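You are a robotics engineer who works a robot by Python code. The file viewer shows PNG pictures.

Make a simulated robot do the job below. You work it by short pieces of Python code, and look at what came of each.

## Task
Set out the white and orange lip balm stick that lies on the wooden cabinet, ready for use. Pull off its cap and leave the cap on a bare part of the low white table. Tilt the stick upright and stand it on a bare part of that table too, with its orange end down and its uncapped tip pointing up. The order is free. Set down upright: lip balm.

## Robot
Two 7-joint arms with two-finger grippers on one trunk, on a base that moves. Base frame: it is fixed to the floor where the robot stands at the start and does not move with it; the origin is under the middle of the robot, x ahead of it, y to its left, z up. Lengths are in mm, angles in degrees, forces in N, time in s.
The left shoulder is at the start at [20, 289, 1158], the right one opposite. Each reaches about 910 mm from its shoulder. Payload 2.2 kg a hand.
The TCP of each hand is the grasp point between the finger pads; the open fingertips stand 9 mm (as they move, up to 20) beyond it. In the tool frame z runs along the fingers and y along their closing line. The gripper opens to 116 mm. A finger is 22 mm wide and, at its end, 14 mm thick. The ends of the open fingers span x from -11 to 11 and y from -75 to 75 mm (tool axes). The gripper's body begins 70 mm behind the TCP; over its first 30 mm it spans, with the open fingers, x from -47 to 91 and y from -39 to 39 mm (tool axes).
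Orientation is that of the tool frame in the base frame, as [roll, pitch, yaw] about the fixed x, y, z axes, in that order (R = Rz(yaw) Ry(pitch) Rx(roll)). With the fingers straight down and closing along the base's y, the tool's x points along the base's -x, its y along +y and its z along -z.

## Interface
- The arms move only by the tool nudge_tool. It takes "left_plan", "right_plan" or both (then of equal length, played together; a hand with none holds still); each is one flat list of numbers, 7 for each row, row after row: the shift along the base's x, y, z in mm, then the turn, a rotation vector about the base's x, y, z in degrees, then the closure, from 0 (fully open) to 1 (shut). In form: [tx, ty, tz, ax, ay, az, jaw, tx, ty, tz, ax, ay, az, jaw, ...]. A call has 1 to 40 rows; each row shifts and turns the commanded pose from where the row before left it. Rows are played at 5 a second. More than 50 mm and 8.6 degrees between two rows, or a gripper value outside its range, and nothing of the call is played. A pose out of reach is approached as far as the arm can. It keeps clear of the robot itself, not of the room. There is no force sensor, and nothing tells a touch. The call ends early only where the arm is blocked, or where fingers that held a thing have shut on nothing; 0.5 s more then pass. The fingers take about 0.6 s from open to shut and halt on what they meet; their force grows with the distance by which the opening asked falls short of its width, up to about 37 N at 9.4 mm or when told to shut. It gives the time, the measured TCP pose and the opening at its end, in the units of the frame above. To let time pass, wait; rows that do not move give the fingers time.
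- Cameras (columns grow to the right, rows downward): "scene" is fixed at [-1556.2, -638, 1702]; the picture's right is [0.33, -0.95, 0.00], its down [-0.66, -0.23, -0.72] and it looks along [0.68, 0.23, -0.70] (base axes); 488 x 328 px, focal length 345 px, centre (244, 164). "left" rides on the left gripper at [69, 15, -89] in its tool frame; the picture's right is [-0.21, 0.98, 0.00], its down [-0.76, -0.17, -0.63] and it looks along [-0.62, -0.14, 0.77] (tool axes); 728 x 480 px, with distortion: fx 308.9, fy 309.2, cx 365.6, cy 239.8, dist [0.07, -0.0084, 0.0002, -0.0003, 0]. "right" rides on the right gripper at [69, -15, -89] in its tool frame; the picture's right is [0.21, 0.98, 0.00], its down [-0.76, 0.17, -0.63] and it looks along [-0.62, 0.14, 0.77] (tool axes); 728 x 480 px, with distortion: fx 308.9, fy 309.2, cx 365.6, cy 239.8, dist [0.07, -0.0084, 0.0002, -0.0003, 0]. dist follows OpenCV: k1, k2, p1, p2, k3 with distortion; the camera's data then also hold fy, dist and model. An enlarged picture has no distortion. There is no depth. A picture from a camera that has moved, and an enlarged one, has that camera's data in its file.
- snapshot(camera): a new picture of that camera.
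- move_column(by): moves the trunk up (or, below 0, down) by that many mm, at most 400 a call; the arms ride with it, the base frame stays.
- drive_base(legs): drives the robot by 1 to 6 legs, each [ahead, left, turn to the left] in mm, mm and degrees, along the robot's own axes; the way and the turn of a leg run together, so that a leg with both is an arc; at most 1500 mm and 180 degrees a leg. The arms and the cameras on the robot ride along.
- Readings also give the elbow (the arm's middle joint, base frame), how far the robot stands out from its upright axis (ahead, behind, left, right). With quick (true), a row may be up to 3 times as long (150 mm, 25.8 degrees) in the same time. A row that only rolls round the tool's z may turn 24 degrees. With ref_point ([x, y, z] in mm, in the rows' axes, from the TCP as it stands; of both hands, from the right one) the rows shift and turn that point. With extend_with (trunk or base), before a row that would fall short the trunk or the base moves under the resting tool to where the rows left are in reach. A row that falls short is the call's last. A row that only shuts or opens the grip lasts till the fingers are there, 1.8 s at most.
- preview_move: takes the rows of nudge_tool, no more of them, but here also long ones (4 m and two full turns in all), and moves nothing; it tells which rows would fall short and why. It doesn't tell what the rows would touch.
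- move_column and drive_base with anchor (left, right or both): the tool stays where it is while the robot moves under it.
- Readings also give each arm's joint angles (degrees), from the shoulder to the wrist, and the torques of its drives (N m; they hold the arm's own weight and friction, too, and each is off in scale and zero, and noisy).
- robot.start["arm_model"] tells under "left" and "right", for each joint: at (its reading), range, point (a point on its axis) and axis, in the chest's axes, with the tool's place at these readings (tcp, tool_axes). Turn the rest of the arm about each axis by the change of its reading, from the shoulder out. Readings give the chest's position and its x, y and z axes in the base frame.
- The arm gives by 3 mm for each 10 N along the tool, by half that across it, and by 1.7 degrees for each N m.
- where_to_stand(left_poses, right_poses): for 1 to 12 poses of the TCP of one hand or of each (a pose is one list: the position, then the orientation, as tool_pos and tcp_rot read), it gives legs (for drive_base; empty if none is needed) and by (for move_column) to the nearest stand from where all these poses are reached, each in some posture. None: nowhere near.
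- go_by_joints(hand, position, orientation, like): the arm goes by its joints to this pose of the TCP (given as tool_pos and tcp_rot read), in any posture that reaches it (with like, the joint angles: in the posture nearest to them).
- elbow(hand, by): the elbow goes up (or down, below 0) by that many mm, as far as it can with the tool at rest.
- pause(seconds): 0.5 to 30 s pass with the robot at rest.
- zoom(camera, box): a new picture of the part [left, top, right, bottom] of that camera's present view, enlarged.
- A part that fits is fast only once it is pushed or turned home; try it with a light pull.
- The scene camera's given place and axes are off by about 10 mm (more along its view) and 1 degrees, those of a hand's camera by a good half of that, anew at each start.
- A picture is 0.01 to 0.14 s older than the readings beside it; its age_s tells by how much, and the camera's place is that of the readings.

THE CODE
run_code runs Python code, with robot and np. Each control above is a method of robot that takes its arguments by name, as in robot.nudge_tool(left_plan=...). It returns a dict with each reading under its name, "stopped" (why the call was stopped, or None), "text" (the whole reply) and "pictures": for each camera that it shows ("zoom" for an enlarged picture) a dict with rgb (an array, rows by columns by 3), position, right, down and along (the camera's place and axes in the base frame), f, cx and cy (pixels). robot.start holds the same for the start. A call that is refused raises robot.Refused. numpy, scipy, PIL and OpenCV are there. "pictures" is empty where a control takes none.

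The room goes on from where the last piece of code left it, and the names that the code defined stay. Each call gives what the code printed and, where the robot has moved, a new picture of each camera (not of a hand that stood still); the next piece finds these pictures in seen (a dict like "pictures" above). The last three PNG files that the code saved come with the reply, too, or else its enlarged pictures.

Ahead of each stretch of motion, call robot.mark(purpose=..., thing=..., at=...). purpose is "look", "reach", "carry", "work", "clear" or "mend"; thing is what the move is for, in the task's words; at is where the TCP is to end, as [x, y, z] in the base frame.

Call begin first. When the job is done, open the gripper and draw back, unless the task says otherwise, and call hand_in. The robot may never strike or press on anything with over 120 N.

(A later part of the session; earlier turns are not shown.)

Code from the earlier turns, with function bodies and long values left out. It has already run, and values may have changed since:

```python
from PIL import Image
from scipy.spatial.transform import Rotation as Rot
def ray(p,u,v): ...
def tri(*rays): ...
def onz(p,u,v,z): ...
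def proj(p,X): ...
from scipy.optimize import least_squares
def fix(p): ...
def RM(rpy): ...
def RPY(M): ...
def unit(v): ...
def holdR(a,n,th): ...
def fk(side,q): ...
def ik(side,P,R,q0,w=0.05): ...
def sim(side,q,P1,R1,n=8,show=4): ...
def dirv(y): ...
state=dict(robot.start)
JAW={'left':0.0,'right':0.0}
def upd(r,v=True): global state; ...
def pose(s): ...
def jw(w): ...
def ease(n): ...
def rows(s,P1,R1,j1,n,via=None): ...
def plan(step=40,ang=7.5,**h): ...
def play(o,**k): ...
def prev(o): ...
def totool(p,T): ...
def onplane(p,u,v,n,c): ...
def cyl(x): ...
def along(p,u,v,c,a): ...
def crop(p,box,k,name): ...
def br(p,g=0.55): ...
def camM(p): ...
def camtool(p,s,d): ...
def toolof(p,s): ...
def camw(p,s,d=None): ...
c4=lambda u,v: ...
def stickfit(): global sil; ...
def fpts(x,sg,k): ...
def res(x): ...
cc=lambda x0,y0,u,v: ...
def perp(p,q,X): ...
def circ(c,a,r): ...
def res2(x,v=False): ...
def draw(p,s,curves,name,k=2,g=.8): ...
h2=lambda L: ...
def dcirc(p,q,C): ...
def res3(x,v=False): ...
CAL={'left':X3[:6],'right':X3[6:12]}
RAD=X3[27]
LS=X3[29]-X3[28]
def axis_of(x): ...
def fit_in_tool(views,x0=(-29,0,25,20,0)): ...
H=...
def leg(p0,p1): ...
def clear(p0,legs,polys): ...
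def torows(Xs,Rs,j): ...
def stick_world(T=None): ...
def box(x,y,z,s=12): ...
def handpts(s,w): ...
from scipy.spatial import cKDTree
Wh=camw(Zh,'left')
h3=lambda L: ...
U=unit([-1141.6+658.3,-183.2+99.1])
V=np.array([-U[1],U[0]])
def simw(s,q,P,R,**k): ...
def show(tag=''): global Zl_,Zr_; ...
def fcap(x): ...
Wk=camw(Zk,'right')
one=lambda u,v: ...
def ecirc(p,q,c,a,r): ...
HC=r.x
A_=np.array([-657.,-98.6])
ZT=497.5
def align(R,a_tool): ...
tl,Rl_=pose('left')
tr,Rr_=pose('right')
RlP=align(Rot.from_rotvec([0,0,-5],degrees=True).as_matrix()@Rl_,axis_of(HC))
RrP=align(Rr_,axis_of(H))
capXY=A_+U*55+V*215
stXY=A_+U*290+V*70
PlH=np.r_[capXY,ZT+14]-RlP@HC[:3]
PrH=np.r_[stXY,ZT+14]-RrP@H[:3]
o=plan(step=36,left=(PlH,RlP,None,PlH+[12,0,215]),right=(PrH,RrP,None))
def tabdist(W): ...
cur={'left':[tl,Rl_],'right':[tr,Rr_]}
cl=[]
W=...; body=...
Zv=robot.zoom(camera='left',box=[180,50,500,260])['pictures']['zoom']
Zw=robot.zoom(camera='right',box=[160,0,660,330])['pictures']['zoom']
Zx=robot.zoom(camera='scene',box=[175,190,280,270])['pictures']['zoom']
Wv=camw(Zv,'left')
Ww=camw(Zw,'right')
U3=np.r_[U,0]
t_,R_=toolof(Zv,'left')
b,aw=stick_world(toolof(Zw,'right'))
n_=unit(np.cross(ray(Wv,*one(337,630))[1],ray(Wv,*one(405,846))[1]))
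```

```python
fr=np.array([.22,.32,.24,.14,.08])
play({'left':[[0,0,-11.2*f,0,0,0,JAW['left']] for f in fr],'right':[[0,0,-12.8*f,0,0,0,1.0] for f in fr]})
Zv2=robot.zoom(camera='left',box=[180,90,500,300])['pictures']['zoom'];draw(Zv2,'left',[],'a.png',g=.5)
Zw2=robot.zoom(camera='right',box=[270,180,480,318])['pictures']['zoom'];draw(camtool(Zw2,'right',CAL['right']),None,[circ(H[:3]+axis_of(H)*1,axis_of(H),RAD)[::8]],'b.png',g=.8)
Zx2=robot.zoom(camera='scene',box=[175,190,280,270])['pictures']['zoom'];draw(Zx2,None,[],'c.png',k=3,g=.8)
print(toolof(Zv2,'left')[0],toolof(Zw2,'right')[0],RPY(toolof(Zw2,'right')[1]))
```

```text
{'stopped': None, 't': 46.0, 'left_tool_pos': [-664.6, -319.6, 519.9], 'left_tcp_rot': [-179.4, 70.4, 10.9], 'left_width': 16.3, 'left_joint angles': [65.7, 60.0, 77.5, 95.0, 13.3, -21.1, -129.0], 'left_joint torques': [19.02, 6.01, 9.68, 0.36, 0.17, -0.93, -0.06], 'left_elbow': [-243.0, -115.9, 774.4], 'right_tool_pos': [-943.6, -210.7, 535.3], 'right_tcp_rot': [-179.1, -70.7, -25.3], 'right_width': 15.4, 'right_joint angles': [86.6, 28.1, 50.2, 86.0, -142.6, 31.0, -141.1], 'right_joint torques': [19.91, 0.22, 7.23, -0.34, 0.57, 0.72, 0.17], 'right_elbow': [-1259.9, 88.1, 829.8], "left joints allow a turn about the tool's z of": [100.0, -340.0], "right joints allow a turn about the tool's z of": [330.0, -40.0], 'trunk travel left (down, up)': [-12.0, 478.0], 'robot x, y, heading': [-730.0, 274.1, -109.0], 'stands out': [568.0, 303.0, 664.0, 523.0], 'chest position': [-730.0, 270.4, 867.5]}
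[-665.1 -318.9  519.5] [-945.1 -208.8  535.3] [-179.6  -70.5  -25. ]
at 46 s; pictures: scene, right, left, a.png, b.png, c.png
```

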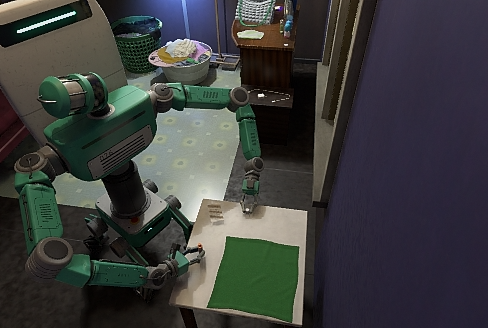

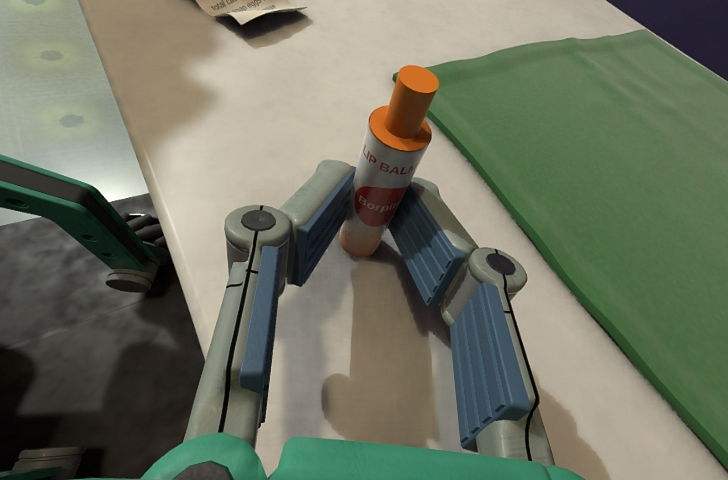

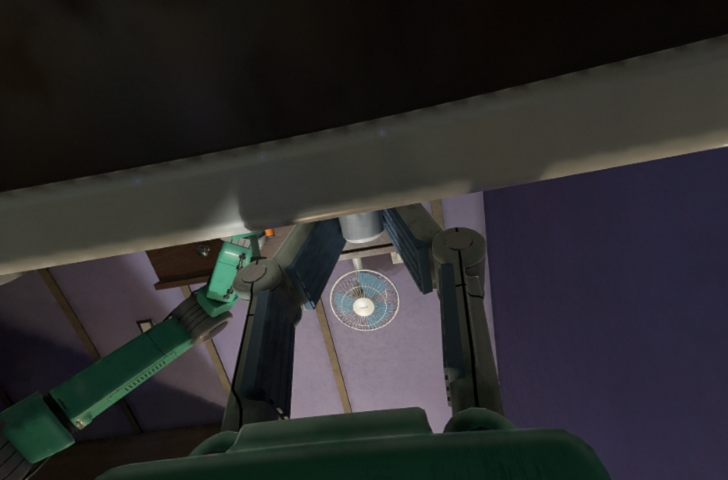

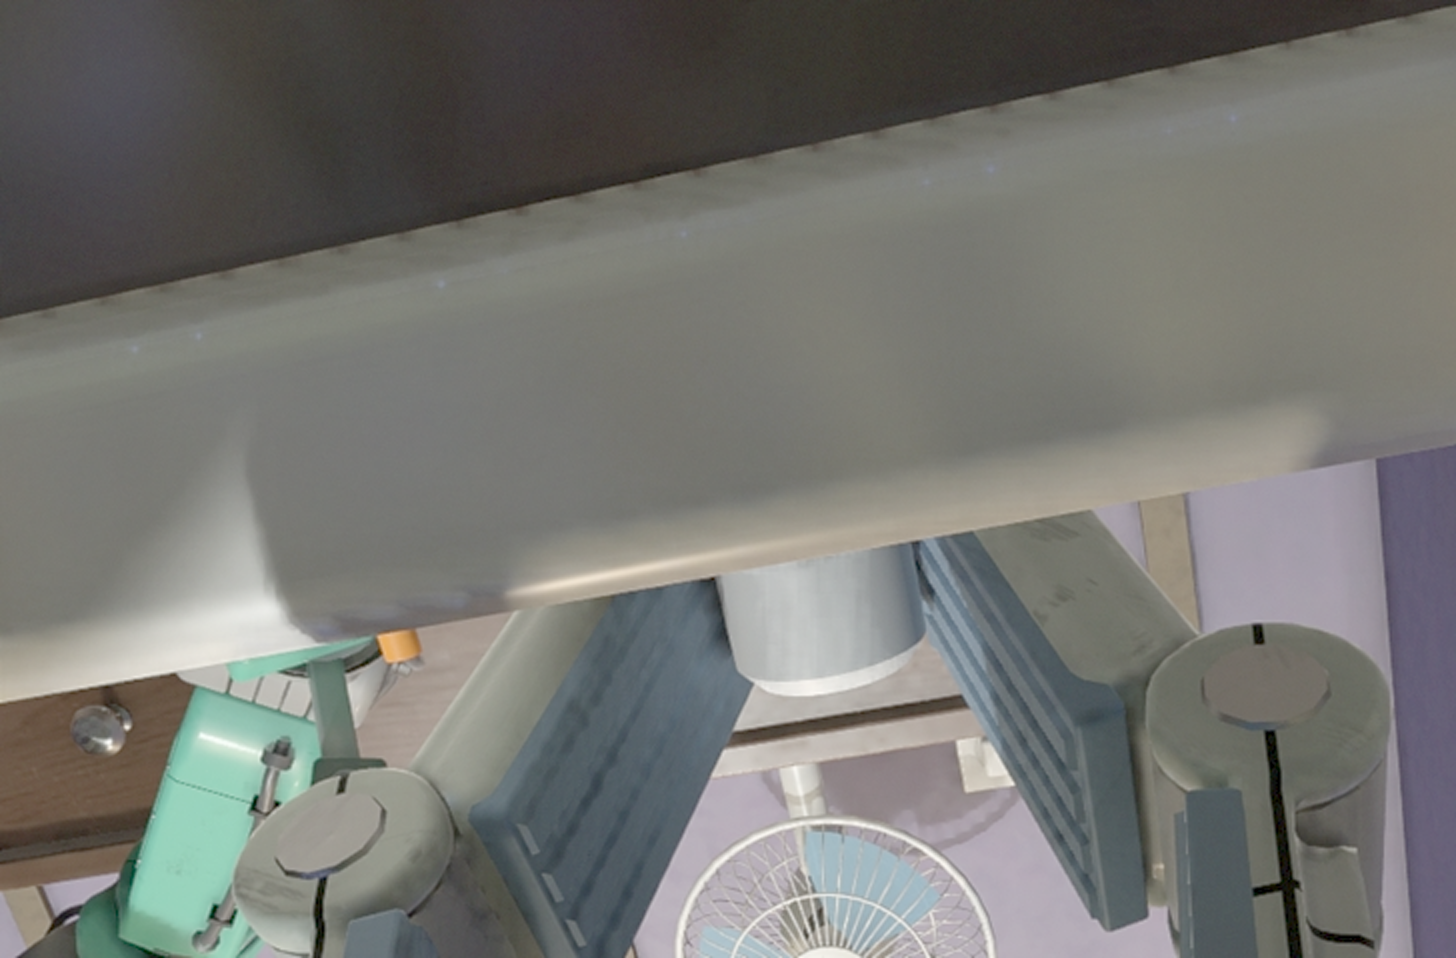

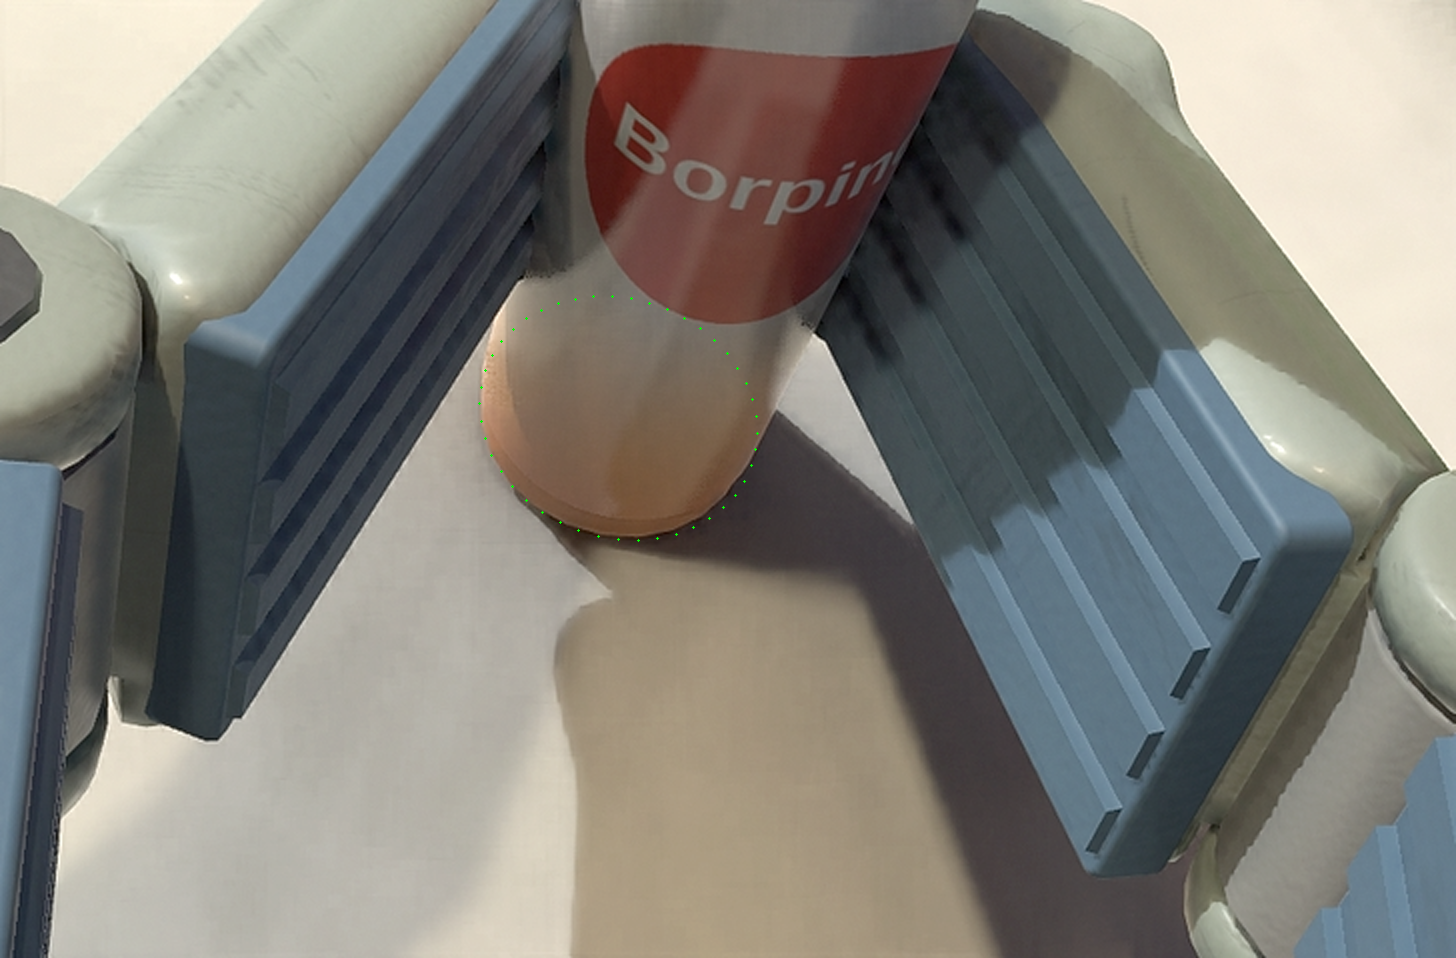

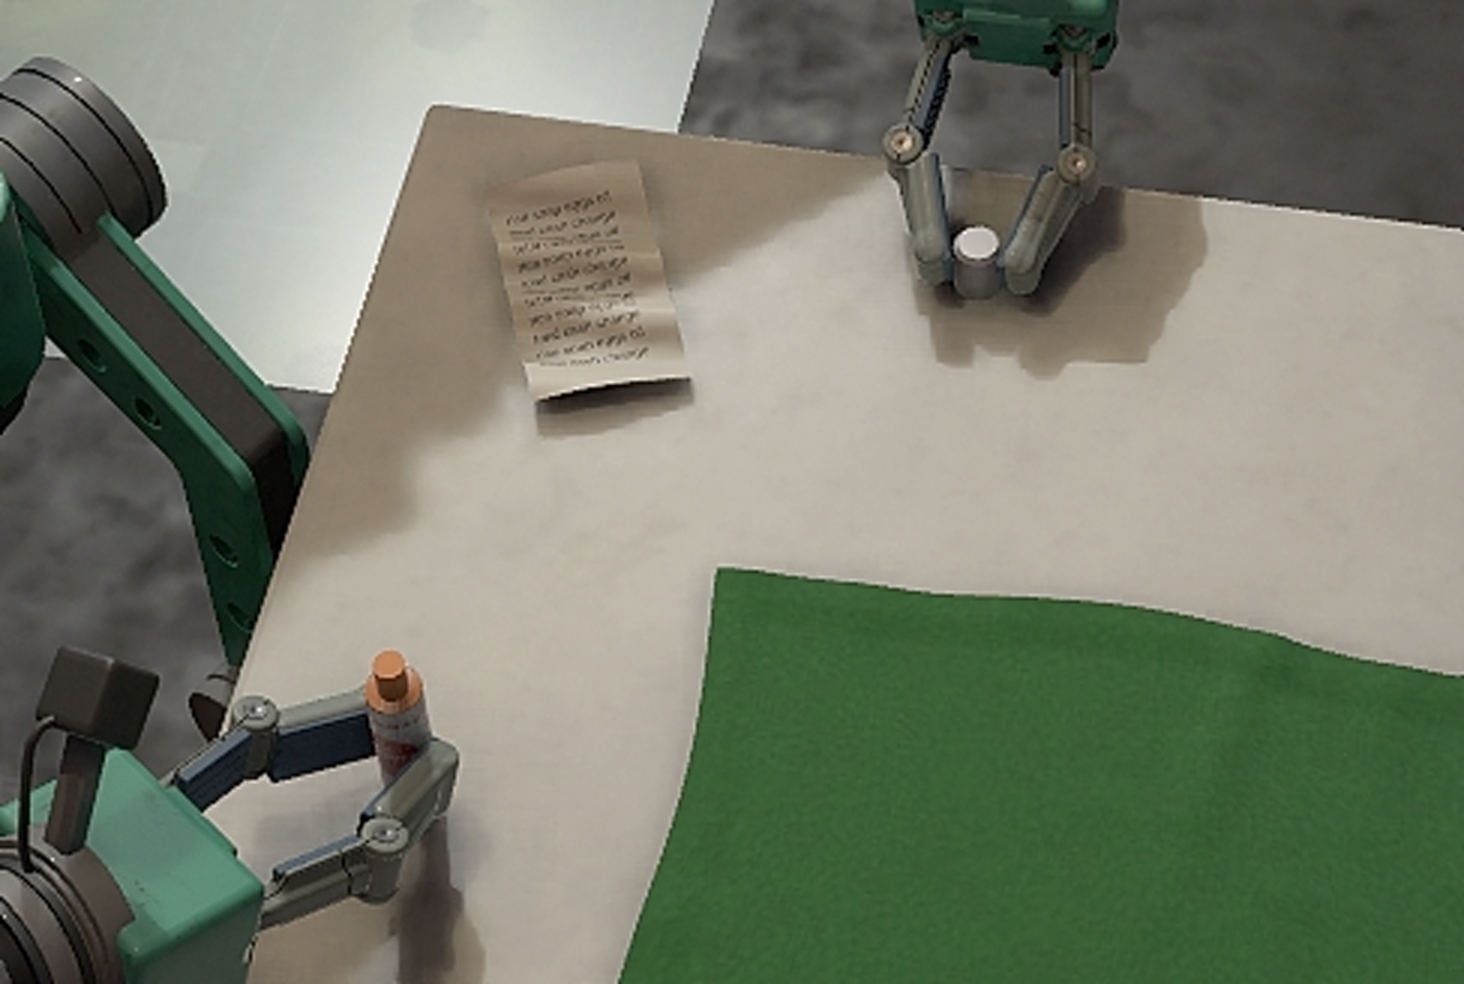

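```python
Wv2=camw(Zv2,'left')
def uz(W,q):
    o,d=ray(W,*one(*q));return np.array([(o[:2]-A_)@U,o[2]]),unit([d[:2]@U,d[2]])
(o1,d1),(o2,d2)=uz(Wv,(700,561)),uz(Wv2,(700,579));rho=3
n1,n2=np.array([-d1[1],d1[0]]),np.array([-d2[1],d2[0]])
cc_=np.linalg.solve([n1,n2],[n1@o1-rho,n2@o2-rho]);print('edge u, top z',cc_+[-rho,rho])
for u0 in(0,-3):print('top if edge at',u0,(n2@o2-rho-n2[0]*(u0+rho))/n2[1]+rho)
t_,R_=toolof(Zv2,'left');print('rim',t_+R_@HC[:3])
Ps=np.array([onz(Ww,*q,499)[:2] for q in h2([(603,820),(597,795),(615,762),(655,751),(700,768)])])
cs=least_squares(lambda c:np.linalg.norm(Ps-c,axis=1)-RAD,b[:2]+[-12,-8]).x;print('shadow offset',cs-b[:2],'gap then',np.linalg.norm(cs-b[:2])/(9.65/8.7))
b2,a2=stick_world(toolof(Zw2,'right'));print(b2,a2.round(3).tolist())
```

```text
edge u, top z [  6.1 500.6]
top if edge at 0 499.0769817548754
top if edge at -3 498.3385366507037
rim [-674.6 -320.4  500.1]
shadow offset [-15.2  -9. ] gap then 15.910451637548864
[-931.9 -215.   499.5] [0.0, 0.001, 1.0]
at 46 s; pictures: none, as the robot has not moved
```

```python
Ww2=camw(Zw2,'right')
j1=onz(Ww,*one(643,873),499)[:2]-b[:2];j2=onz(Ww2,*one(611,597),499)[:2]-b2[:2]
e=unit(cs-b[:2]);sl=(j1-j2)@e/(b[2]-b2[2]);print(j1,j2,sl,'gap then',np.linalg.norm(cs-b[:2])/sl,'dropped',b[2]-b2[2])
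# the finger's lower tip corner is about 20 mm above the stick's end
d0=np.linalg.norm(cs-b[:2]);print('gap now as shadow offset',d0-(j1-j2)@e)
Zy=robot.zoom(camera='right',box=[305,205,426,285])['pictures']['zoom']
im=Zy['rgb'].astype(float);Image.fromarray(np.clip((im-30)*1.8,0,255).astype('uint8')).resize((1456,960),Image.BICUBIC).save('a.png')
Zz=robot.zoom(camera='scene',box=[205,185,286,239])['pictures']['zoom'];crop(Zz,(170,100,330,210),8,'b.png')
```

```text
[-26.2  -2.5] [-11.9   4.4] 1.31347890408518 gap then 13.435921772309596 dropped 12.028691965037183
gap now as shadow offset 1.8483666650521702
at 46 s; pictures: a.png, b.png
```

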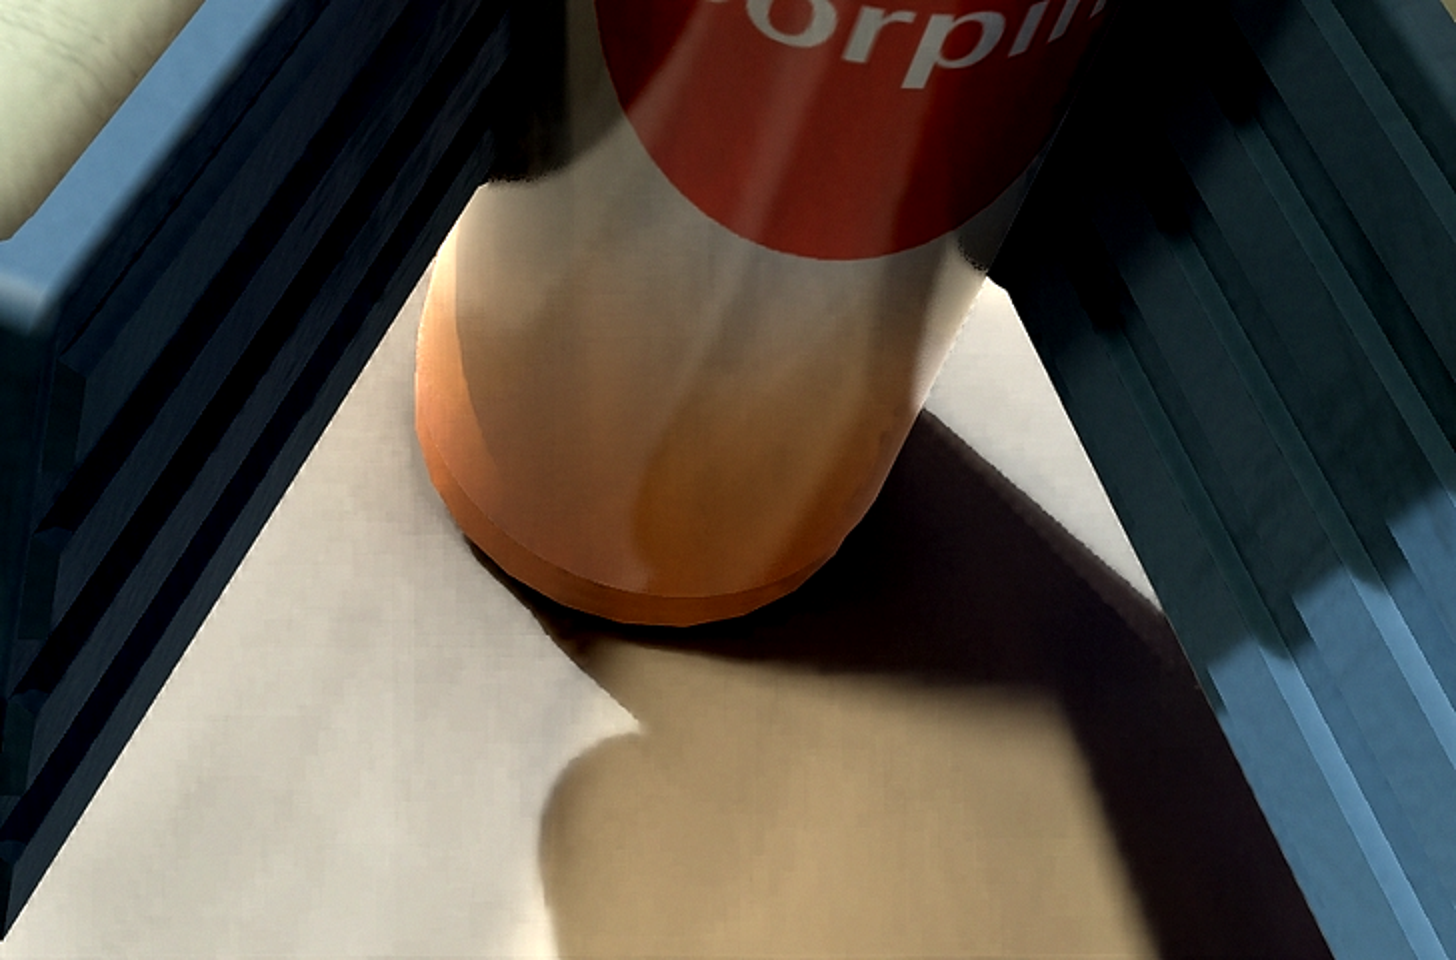

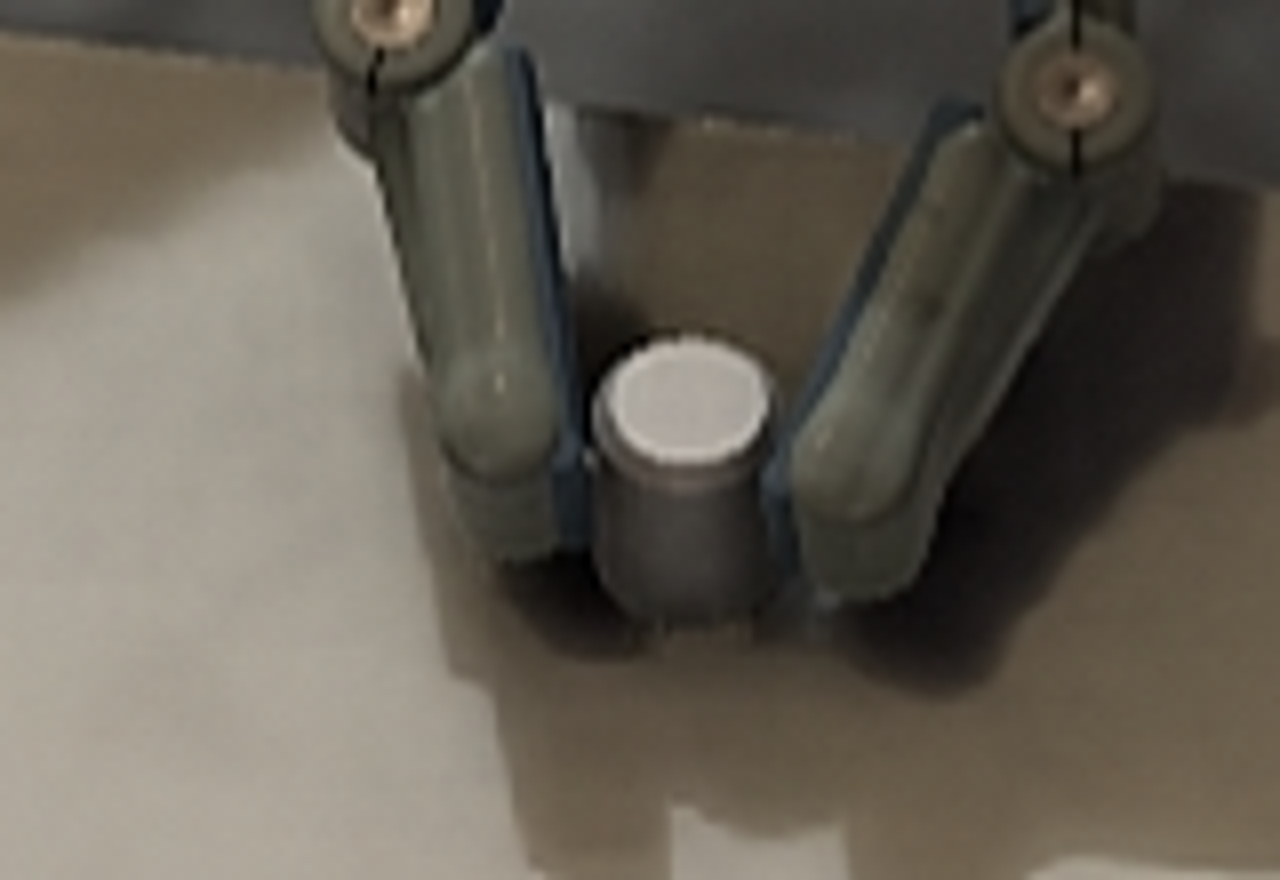

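```python
jl=JAW['left']
play({'left':[[0,0,-1.0,0,0,0,jl]],'right':[[0,0,-1.0,0,0,0,1.0]]})
tl,Rl_=pose('left');tr,Rr_=pose('right')
PlC=tl-unit([*Rl_[:2,2],0])*75+[0,0,125];PrC=tr-unit([*Rr_[:2,2],0])*70+[10,30,110]
robot.mark(purpose='clear',thing='cap and lip balm stick',at=PrC.tolist())
z6_=[0,0,0,0,0,0]
play({'left':[z6_+[j] for j in(jl,jw(18),jw(21.5),jw(26),jw(35),jw(52))],'right':[z6_+[jw(w)] for w in(14.5,18,21.5,26,35,52)]})
```

```text
{'stopped': None, 't': 46.3, 'left_tool_pos': [-664.4, -320.1, 519.9], 'left_tcp_rot': [-179.4, 70.5, 10.9], 'left_width': 16.3, 'left_joint angles': [65.7, 59.9, 77.5, 94.7, 13.3, -21.3, -128.9], 'left_joint torques': [18.17, 6.28, 9.69, -0.46, 0.11, -0.31, -0.14], 'left_elbow': [-243.0, -115.9, 774.4], 'right_tool_pos': [-943.6, -210.6, 535.3], 'right_tcp_rot': [-179.2, -70.6, -25.2], 'right_width': 15.4, 'right_joint angles': [86.5, 28.1, 50.3, 86.0, -142.6, 31.0, -141.2], 'right_joint torques': [18.03, 0.04, 6.09, -0.45, 0.47, 0.43, 0.1], 'right_elbow': [-1259.9, 88.1, 829.8], "left joints allow a turn about the tool's z of": [100.0, -340.0], "right joints allow a turn about the tool's z of": [330.0, -40.0], 'trunk travel left (down, up)': [-12.0, 478.0], 'robot x, y, heading': [-730.0, 274.1, -109.0], 'stands out': [568.0, 303.0, 663.0, 523.0], 'chest position': [-730.0, 270.7, 867.6]}
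{'stopped': None, 't': 48.9, 'left_tool_pos': [-664.9, -319.3, 516.8], 'left_tcp_rot': [-180.0, 70.3, 10.0], 'left_width': 51.0, 'left_joint angles': [65.8, 59.8, 77.2, 94.3, 13.0, -21.7, -128.9], 'left_joint torques': [19.62, 6.56, 10.41, 0.75, 0.25, -0.92, 0.08], 'left_elbow': [-246.1, -117.5, 778.0], 'right_tool_pos': [-944.6, -209.5, 532.8], 'right_tcp_rot': [-178.6, -70.3, -25.7], 'right_width': 50.0, 'right_joint angles': [86.6, 28.0, 50.0, 85.9, -142.6, 31.1, -141.0], 'right_joint torques': [20.32, 0.8, 6.91, -0.4, 0.53, 0.85, 0.2], 'right_elbow': [-1261.1, 85.4, 827.7], "left joints allow a turn about the tool's z of": [100.0, -340.0], "right joints allow a turn about the tool's z of": [330.0, -40.0], 'trunk travel left (down, up)': [-12.0, 478.0], 'robot x, y, heading': [-730.0, 274.1, -109.0], 'stands out': [581.0, 303.0, 663.0, 522.0], 'chest position': [-730.0, 270.2, 867.5]}
at 49 s; pictures: scene, right, left
```

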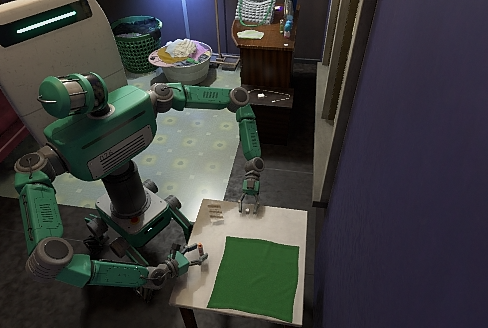

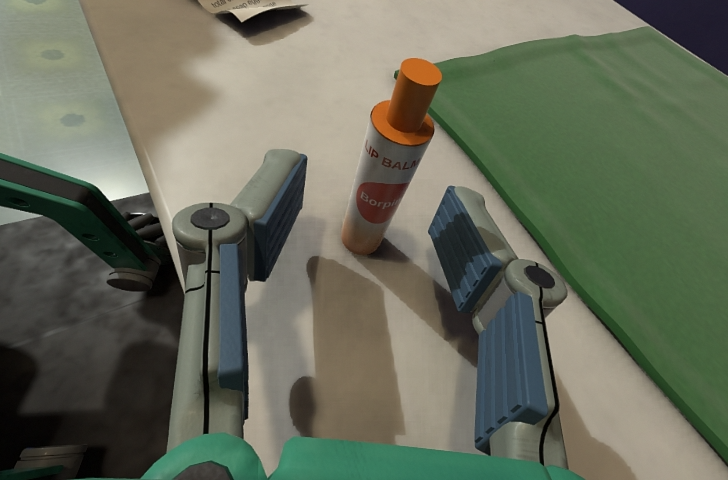

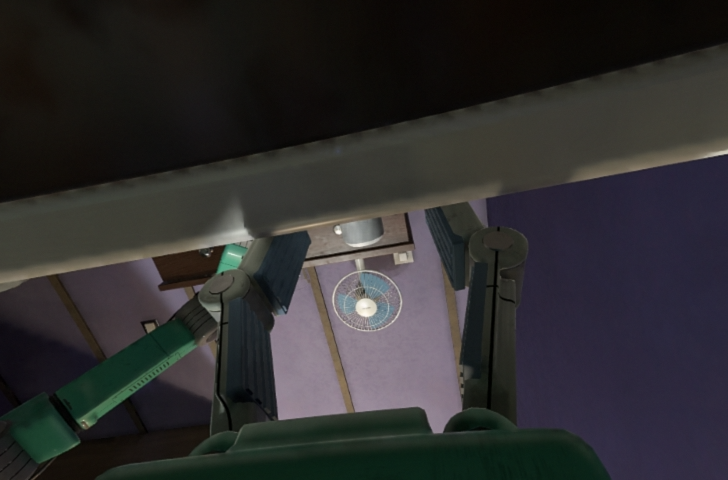

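```python
tl,Rl_=pose('left');tr,Rr_=pose('right');CA=np.array(state['chest axes']).T;C=np.array(state['chest position'])
PlC=tl-unit([*Rl_[:2,2],0])*65+[0,0,135];PrC=tr-unit([*Rr_[:2,2],0])*65+[8,30,115]
q=simw('right',state['right_joint angles'],PrC,Rr_,n=4,show=4);E=CA@fk('right',q)[2][3]+C;ue=(E[:2]-A_)@U+88;print(E,ue)
o=plan(step=26,left=(PlC,None,0.0,tl-Rl_[:,2]*55+[0,0,25]),right=(PrC,None,0.0,tr-Rr_[:,2]*75))
for s in o: o[s][:,6]=np.linspace(JAW[s],0,len(o[s]))
if prev(o).startswith('every') and ue<735:
    robot.mark(purpose='clear',thing='cap and lip balm stick',at=PrC.tolist());play(o)
Ze1=robot.zoom(camera='scene',box=[165,180,300,280]);Ze2=robot.zoom(camera='scene',box=[220,0,340,120])
```

```text
4 [ 106.    40.9   42.1  104.5 -145.7   30.7 -133.9] 0.0 elbow [ 300.1 -511.3   59.4] wrist [ 470.3 -306.8 -148.2]
[-1311.5   154.4   926.3] 689.4448965267566
every row is in reach
{'stopped': None, 't': 50.9, 'left_tool_pos': [-600.9, -307.0, 651.7], 'left_tcp_rot': [179.6, 70.2, 9.8], 'left_width': 114.1, 'left_joint angles': [93.7, 75.6, 61.9, 109.5, -3.8, -23.7, -103.7], 'left_joint torques': [16.74, 1.4, 10.66, -0.91, 0.24, -0.5, 0.0], 'left_elbow': [-177.6, -69.2, 860.8], 'right_tool_pos': [-995.1, -153.6, 648.3], 'right_tcp_rot': [-179.2, -70.1, -25.4], 'right_width': 114.1, 'right_joint angles': [108.0, 40.0, 39.7, 105.9, -140.8, 30.6, -138.1], 'right_joint torques': [17.93, -1.24, 7.12, -1.04, 0.5, 0.87, 0.21], 'right_elbow': [-1310.8, 154.3, 936.9], "left joints allow a turn about the tool's z of": [110.0, -330.0], "right joints allow a turn about the tool's z of": [330.0, -50.0], 'trunk travel left (down, up)': [-12.0, 478.0], 'robot x, y, heading': [-729.9, 274.1, -109.0], 'stands out': [576.0, 304.0, 709.0, 590.0], 'chest position': [-730.7, 269.8,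 868.3]}
at 51 s; pictures: scene, right, left, 099_zoom.png, 100_zoom.png
```

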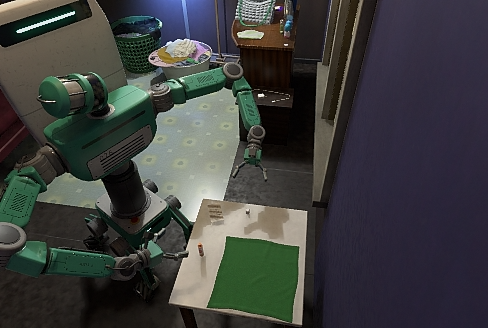

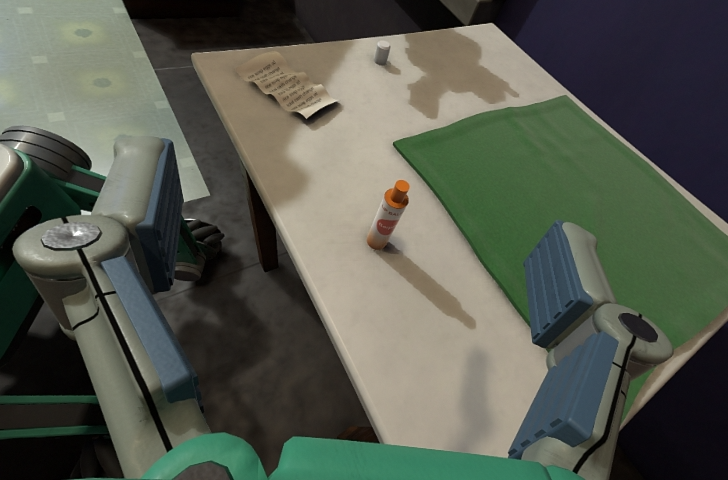

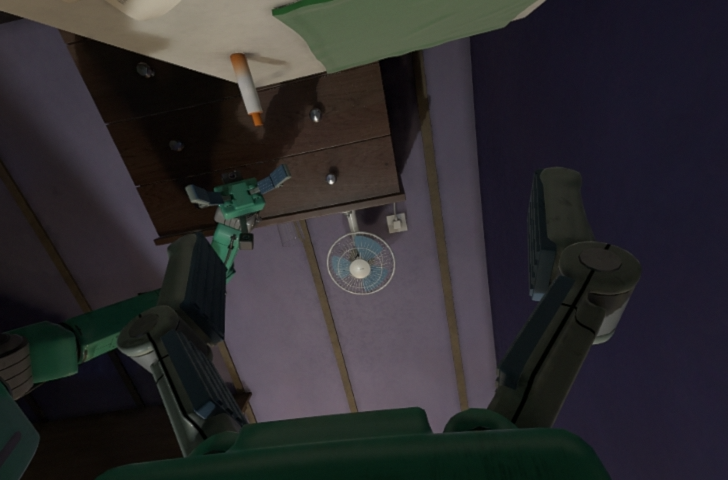

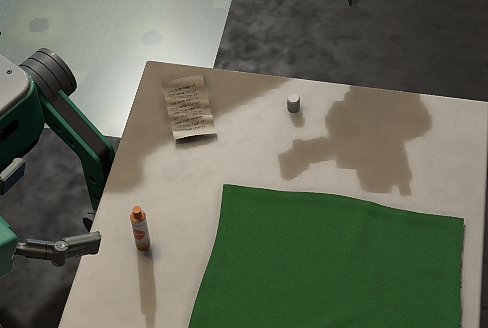

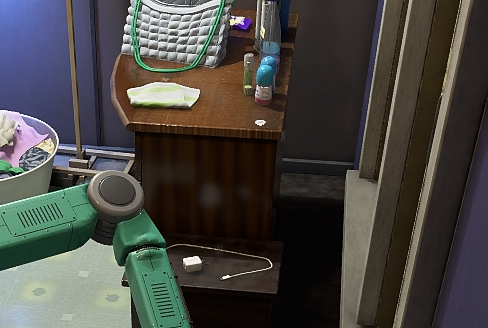

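Request:
hand_in()

```text
Handed in.
```

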